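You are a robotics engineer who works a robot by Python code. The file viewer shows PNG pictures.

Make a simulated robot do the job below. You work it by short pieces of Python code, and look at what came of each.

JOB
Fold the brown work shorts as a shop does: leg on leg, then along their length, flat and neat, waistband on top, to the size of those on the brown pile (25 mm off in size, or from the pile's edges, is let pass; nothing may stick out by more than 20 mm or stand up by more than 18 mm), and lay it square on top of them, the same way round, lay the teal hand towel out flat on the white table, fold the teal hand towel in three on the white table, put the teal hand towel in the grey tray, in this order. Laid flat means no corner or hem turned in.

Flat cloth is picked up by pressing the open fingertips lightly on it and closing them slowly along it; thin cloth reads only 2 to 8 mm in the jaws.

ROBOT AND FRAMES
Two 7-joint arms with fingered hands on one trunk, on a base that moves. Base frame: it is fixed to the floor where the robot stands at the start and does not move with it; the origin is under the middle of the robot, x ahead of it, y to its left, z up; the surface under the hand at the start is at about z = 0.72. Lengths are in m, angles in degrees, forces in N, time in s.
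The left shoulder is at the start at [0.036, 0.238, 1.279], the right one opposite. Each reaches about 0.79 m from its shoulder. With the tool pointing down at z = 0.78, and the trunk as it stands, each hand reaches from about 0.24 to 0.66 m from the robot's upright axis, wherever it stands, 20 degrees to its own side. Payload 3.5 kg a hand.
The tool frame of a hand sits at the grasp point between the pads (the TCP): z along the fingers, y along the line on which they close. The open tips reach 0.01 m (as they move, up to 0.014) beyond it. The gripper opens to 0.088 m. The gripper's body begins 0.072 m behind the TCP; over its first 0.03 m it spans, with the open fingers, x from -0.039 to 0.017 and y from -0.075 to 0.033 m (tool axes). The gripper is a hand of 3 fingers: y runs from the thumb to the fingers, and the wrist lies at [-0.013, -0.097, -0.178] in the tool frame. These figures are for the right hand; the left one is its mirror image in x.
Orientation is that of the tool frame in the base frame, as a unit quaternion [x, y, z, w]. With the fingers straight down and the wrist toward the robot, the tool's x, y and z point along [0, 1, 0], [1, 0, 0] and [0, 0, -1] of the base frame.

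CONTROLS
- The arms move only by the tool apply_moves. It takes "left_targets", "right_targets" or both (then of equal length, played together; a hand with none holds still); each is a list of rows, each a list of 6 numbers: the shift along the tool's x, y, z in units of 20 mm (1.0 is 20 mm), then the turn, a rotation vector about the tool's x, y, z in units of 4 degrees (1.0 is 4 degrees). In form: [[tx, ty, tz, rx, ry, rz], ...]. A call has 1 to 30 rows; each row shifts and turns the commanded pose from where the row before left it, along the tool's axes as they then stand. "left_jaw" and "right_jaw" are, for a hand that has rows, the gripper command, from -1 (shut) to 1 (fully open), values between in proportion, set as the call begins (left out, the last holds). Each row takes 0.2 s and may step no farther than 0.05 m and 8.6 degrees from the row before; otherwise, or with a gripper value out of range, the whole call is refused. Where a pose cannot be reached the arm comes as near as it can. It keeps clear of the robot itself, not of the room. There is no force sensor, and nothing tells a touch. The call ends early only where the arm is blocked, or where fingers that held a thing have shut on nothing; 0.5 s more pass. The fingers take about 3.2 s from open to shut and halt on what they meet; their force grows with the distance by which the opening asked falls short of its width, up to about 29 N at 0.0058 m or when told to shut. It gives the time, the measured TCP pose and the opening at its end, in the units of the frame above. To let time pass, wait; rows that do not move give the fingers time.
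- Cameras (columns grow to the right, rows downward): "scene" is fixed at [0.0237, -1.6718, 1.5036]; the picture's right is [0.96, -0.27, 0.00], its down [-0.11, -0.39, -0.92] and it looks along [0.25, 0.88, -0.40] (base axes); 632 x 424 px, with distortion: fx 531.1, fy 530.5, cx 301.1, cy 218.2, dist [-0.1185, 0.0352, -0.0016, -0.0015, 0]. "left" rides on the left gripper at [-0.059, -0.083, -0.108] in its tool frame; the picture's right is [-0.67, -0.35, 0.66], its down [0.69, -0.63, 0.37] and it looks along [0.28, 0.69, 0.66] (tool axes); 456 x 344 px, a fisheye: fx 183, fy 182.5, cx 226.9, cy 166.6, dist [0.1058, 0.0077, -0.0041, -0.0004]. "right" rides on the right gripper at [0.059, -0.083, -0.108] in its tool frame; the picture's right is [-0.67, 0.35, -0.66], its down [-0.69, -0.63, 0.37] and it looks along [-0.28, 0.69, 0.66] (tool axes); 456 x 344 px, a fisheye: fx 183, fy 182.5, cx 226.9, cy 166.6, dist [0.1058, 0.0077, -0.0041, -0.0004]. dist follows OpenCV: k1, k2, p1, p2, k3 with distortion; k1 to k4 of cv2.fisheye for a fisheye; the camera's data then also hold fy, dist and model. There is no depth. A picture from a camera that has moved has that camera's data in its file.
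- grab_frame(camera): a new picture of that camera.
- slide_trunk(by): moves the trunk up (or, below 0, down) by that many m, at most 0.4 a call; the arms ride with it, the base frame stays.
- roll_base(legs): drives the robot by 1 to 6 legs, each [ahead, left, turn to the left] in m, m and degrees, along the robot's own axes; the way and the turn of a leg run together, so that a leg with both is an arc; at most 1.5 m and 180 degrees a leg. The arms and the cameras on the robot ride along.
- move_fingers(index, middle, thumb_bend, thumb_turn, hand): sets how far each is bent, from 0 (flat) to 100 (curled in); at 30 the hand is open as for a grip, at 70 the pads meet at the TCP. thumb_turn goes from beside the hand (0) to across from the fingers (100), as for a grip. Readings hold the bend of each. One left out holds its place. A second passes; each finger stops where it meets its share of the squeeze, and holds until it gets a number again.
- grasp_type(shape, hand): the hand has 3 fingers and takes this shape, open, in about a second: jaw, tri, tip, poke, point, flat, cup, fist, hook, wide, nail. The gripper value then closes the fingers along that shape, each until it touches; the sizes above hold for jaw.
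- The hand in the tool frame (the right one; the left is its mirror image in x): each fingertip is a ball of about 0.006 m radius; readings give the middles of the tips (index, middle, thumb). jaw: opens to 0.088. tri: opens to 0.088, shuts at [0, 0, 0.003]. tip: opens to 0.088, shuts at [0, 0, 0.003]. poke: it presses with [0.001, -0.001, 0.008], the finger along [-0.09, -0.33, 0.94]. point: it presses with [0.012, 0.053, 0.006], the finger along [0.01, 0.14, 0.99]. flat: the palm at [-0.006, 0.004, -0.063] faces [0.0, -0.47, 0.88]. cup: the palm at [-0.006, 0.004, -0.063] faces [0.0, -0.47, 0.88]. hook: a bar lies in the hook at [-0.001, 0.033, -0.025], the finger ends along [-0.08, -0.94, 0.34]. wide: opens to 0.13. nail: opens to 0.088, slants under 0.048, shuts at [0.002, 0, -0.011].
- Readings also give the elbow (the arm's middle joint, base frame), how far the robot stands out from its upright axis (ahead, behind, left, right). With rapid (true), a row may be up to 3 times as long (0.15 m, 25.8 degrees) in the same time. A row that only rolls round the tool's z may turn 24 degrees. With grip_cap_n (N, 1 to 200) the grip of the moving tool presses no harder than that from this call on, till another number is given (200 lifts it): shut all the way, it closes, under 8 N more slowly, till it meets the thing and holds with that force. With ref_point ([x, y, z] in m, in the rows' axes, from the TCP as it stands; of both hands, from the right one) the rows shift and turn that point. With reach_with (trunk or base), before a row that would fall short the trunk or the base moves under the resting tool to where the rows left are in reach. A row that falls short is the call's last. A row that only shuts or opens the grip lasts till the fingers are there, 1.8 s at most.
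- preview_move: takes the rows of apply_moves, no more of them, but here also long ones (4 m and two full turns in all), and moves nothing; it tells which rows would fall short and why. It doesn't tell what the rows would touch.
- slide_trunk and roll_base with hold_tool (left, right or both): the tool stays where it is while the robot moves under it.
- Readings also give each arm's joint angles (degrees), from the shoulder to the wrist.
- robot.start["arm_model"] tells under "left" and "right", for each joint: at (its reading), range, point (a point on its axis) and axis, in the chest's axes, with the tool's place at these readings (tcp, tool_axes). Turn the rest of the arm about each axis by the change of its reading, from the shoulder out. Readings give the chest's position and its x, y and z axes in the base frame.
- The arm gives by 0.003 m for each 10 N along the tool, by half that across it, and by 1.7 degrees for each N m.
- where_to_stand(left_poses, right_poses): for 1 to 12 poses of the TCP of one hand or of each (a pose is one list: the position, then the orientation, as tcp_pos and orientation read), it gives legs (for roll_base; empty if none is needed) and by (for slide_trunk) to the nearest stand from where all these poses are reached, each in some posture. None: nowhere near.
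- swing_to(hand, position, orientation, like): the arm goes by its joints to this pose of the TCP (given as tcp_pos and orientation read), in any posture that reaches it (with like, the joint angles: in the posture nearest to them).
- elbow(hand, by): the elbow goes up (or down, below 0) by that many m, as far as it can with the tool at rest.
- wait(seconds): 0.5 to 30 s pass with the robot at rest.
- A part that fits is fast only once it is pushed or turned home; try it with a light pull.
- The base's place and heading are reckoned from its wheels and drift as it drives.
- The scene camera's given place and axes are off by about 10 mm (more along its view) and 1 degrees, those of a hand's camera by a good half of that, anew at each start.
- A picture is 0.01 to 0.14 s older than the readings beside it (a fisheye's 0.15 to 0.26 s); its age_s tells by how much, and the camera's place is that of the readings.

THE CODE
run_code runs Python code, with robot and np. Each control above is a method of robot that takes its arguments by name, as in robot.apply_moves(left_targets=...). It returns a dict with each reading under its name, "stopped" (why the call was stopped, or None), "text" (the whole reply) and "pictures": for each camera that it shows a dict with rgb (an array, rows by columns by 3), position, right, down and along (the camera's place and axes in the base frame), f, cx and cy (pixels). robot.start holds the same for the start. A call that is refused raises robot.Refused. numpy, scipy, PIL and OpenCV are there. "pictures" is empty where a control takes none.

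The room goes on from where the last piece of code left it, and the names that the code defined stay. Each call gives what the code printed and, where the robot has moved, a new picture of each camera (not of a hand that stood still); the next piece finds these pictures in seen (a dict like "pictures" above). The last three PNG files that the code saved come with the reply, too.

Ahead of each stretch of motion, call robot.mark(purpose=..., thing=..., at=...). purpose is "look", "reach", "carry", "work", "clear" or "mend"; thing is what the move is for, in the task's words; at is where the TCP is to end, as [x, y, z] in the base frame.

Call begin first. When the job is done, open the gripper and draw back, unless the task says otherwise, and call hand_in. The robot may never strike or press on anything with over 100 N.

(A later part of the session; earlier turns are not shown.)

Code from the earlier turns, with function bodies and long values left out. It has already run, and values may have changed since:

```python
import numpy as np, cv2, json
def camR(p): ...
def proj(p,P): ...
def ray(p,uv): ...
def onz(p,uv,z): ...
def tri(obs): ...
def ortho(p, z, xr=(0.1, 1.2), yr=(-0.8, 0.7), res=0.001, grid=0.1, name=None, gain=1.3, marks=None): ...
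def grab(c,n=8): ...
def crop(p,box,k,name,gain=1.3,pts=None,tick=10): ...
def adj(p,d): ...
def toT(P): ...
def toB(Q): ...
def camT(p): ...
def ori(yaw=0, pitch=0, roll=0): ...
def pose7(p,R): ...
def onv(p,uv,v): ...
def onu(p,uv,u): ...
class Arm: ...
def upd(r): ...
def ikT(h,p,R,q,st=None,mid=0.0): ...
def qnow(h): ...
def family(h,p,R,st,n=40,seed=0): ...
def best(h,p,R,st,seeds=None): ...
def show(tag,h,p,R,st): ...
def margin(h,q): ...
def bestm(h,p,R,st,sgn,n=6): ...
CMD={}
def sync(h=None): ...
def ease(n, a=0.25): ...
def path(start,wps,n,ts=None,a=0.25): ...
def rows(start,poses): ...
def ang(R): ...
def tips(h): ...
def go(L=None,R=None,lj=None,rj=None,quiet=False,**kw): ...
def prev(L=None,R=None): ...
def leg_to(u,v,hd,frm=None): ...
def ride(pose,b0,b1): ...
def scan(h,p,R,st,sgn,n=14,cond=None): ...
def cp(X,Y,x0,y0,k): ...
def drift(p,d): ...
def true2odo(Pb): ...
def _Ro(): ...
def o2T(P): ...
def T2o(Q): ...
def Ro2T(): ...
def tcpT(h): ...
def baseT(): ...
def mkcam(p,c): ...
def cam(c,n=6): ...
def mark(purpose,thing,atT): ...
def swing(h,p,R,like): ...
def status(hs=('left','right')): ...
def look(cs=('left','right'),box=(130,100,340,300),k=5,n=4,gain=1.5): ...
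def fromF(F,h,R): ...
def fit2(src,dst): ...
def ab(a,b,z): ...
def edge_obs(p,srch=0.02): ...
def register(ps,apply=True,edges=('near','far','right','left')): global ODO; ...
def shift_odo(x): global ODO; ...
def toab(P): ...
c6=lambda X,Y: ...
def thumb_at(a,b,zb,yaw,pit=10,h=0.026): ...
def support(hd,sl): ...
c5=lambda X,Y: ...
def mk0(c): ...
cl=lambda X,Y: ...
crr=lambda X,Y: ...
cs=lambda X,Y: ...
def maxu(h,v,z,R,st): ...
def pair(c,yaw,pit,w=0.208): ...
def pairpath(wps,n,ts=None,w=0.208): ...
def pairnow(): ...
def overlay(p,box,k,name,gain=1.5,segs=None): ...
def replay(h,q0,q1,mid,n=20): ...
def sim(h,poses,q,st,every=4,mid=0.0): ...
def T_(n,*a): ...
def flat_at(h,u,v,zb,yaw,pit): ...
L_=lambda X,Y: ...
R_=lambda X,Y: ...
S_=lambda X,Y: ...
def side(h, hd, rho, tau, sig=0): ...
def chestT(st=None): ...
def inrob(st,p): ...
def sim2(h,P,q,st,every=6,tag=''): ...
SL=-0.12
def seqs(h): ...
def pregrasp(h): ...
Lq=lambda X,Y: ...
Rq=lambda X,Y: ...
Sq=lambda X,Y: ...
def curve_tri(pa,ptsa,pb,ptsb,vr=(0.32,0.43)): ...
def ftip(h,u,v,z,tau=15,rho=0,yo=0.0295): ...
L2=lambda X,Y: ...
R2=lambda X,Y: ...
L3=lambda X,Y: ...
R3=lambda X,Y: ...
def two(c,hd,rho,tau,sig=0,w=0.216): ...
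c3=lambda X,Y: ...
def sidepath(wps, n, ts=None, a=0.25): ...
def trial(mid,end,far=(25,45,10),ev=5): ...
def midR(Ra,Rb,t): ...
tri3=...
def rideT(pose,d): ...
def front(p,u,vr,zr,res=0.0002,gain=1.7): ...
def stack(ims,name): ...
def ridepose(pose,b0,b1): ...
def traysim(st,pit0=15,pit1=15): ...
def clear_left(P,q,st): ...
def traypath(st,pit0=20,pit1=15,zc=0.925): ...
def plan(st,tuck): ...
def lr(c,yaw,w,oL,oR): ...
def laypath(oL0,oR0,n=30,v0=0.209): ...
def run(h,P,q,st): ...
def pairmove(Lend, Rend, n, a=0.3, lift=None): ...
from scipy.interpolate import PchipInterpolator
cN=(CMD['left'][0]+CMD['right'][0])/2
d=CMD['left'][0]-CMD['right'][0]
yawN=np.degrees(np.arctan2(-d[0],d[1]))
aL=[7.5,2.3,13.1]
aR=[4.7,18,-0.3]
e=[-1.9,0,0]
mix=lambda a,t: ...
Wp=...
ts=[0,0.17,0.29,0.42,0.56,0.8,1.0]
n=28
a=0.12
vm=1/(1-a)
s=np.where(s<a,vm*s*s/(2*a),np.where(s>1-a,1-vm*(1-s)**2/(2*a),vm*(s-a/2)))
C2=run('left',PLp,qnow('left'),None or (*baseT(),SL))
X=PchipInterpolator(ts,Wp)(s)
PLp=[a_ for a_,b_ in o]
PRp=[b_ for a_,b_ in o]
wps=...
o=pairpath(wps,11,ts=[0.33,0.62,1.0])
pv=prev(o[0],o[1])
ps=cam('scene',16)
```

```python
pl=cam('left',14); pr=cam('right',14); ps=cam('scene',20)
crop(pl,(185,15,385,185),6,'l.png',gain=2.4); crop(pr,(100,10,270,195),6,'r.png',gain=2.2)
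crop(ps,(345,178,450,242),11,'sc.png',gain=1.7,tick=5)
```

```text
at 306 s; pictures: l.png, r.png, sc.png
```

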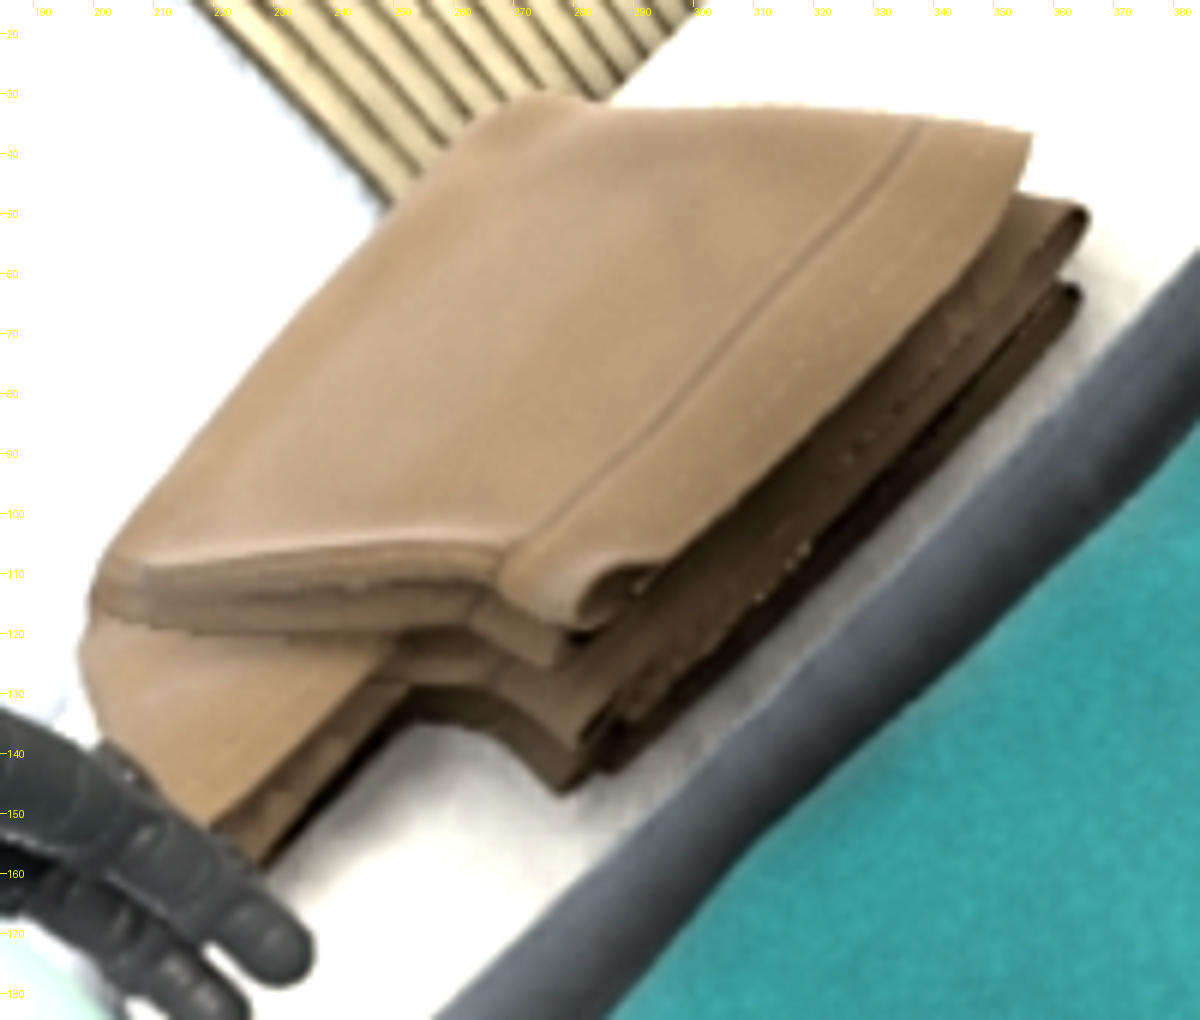

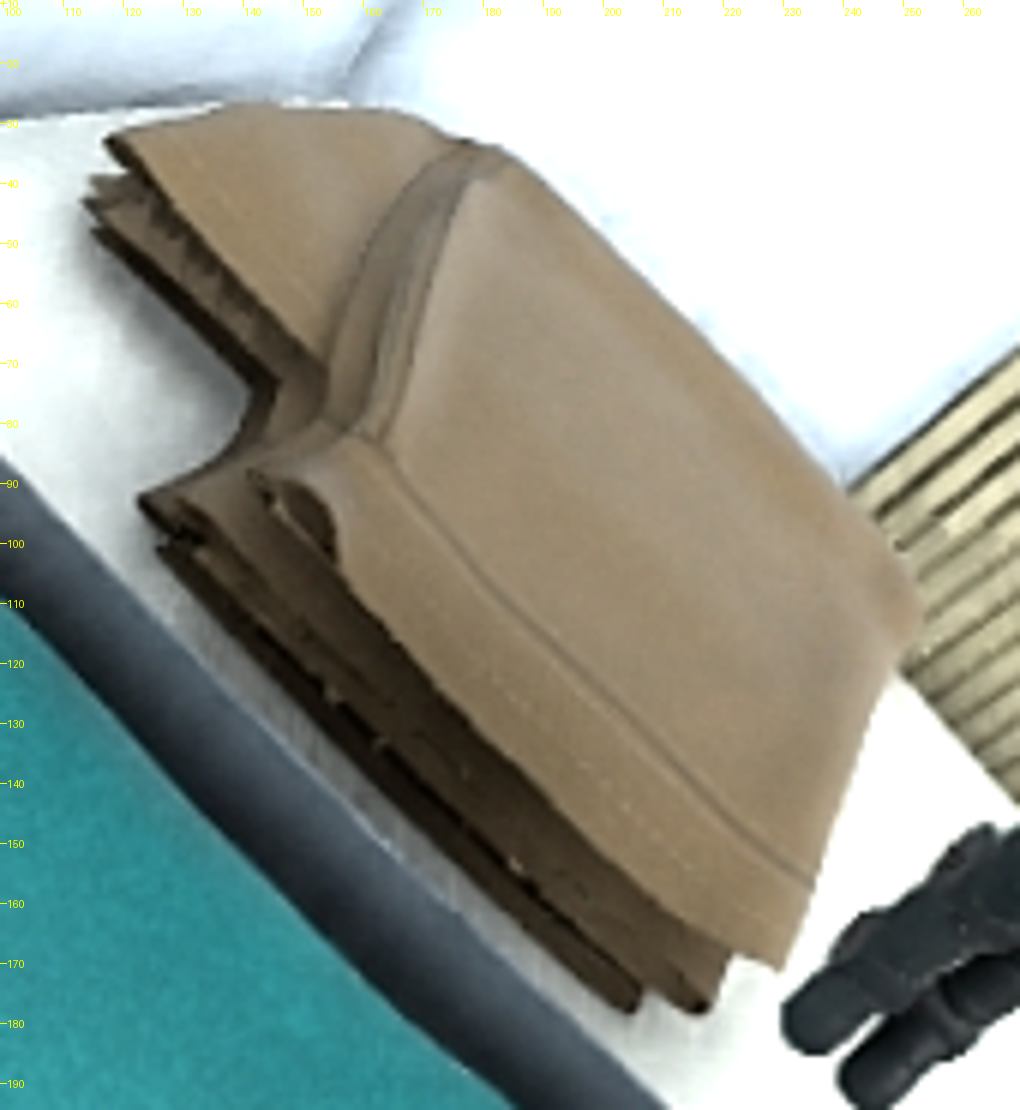

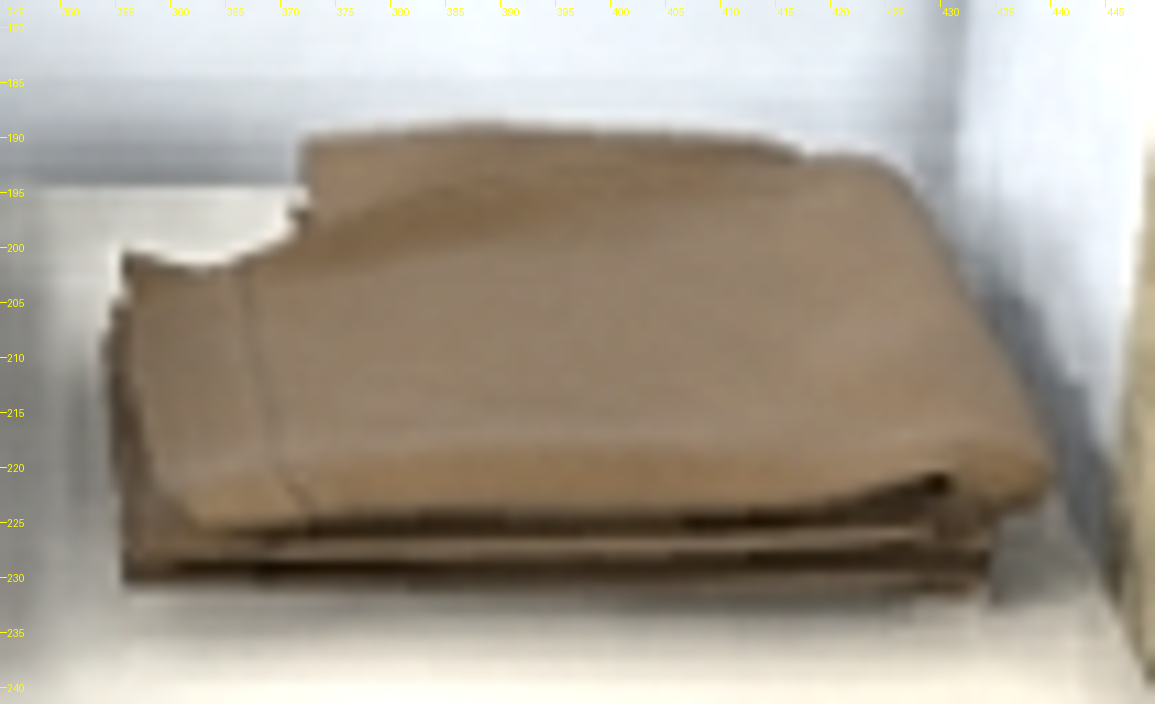

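```python
T_('top waist R',(pl,(356.5,36.6)),(pr,(229.6,171.3)),(ps,(361.8,225.5)))
T_('pile2 waist R',(pl,(365.8,50)),(pr,(217,178.3)),(ps,(356,227.5)))
T_('pile1 waist R',(pl,(365,63)),(pr,(205,178.5)),(ps,(356,230.3)))
T_('top waist L',(pl,(281,118.5)),(pr,(141,88.5)))
T_('pile waist L',(pl,(278,147)),(pr,(122.5,92.8)))
T_('top hem L',(pr,(116.8,32.8)),(ps,(372,190.5)))
T_('pile hem L',(pr,(113,43)),(ps,(370.8,196.5)))
T_('top fold R',(pl,(274,30)),(pr,(252.5,113)),(ps,(438.5,220)))
print('pile fold R',onv(ps,(434.8,228),0.075),' top fold R',onv(ps,(440.3,221.5),0.07))
```

```text
top waist R [0.7152 0.0642 0.7576] [-0.   0.8  0.1  1.3  0.4 -0.6]
pile2 waist R [0.696  0.0745 0.7439] [-0.4  0.2 -0.1  1.   0.2 -0.3]
pile1 waist R [0.6959 0.0859 0.7269] [-0.9  0.5  0.6  0.5 -0.2  0. ]
top waist L [0.6857 0.2479 0.781 ] [ 0.7  0.9  0.9 -0.7]
pile waist L [0.7044 0.2782 0.7319] [-0.1  0.   0.   0.2]
top hem L [0.7738 0.3797 0.7605] [ 0.2 -0.2 -0.1  0.1]
pile hem L [0.7706 0.3757 0.7389] [-0.3  0.9  0.1 -0.4]
top fold R [0.9669 0.0654 0.7698] [-2.6  0.1  1.7 -0.5 -1.5  2.5]
pile fold R [[0.9636 0.075  0.7446]]  top fold R [[0.9786 0.07   0.7714]]
at 306 s; pictures: none, as the robot has not moved
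```

```python
sync()
Le=(np.array([0.47,0.21,0.92]),ori(12,15,0)); Re=(np.array([0.50,-0.03,0.92]),ori(12,15,0))
PLq,PRq=pairmove(Le,Re,12,lift=1.3)
C2=run('left',PLq,qnow('left'),(*baseT(),SL)); print('rail',C2[:,0].min().round(3),'wall',C2[:,1].min().round(3))
pv=prev(PLq,PRq)
if 'every row is in reach' in pv['text'] and C2[:,0].min()>0.09:
    mark('clear','teal hand towel',[0.485,0.09,0.92])
    r=go(PLq,PRq,1,1)
    ps=cam('scene',16); pl=cam('left',8); pr=cam('right',8)
    overlay(ps,(0,60,520,424),2,'sc.png')
    tri3((0.38,0.68),(0.02,0.42),z=0.738,res=0.0007)
```

```text
rail 0.114 wall 0.107
every row is in reach
left fingertips at the last pose, as now bent (base frame): [[0.535, 0.055, 0.924], [0.536, 0.069, 0.924], [0.48, 0.065, 0.91]]
right fingertips at the last pose, as now bent (base frame): [[0.493, -0.173, 0.924], [0.492, -0.187, 0.924], [0.439, -0.173, 0.91]]
left tcp [0.4693 0.2105 0.9192] [11.6 15.3 -0.1] err mm [-0.7  0.5 -0.8] gap 0.088 bend [30.0, 30.0, 33.0, 97.0] 
    q [23.6, 15.0, -5.8, 127.7, 40.2, -107.6, 50.4] elb [0.12  0.229 0.871]
right tcp [ 0.4996 -0.03    0.9196] [11.9 14.9 -0.2] err mm [-0.4  0.  -0.4] gap 0.0832 bend [30.0, 30.0, 34.0, 97.0] 
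    q [59.4, 31.9, -59.3, 123.7, 58.7, -132.8, 129.1] elb [ 0.425 -0.343  0.999]
t 309.0 base [ 0.0362 -0.1085 15.2012] chest z 1.1491 trunk [-0.226, 0.229] out [0.56, 0.26, 0.36, 0.39]
at 309 s; pictures: scene, right, left, sc.png, o.png
```

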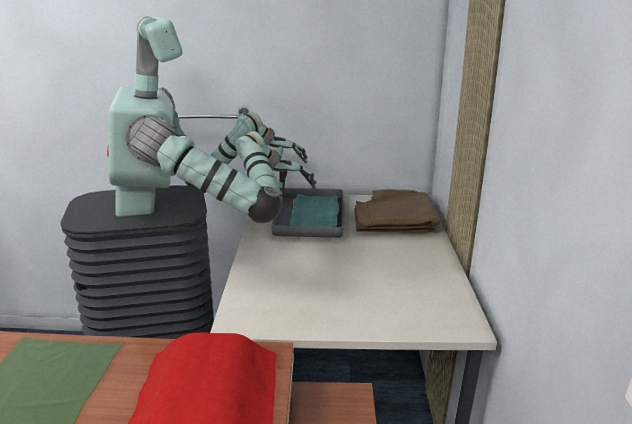

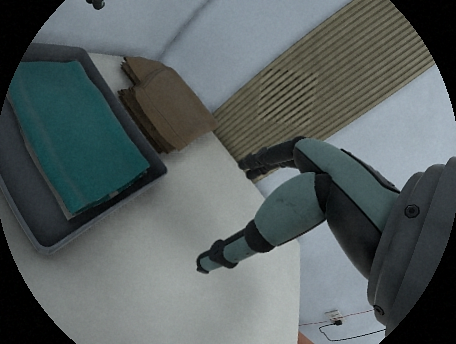

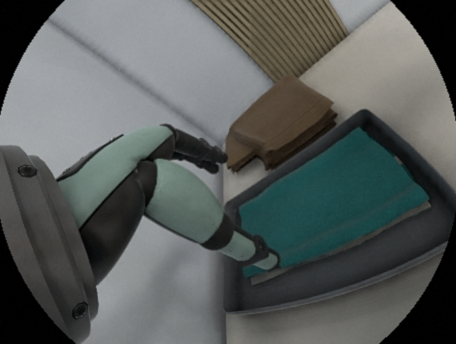

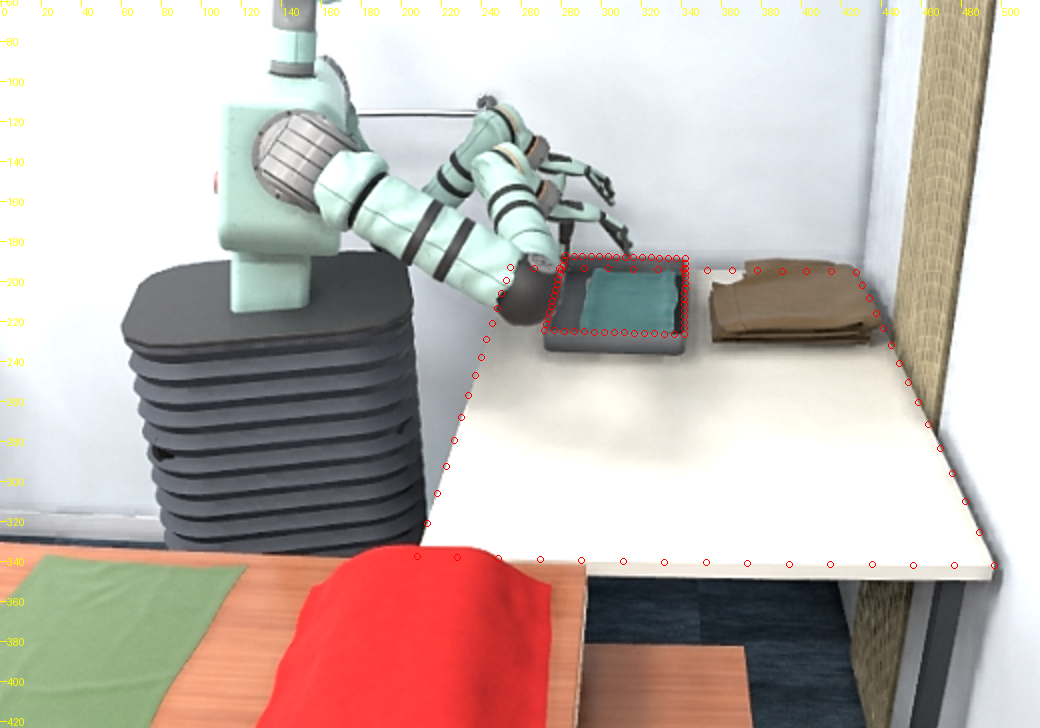

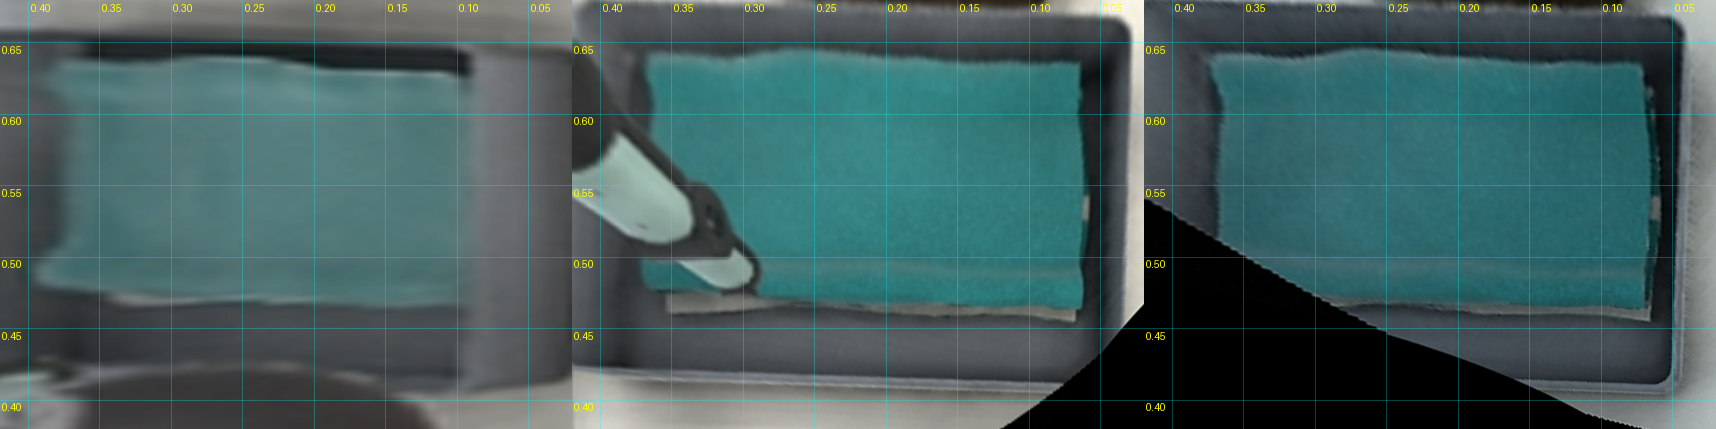

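Request:
hand_in()

```text
Handed in.
```

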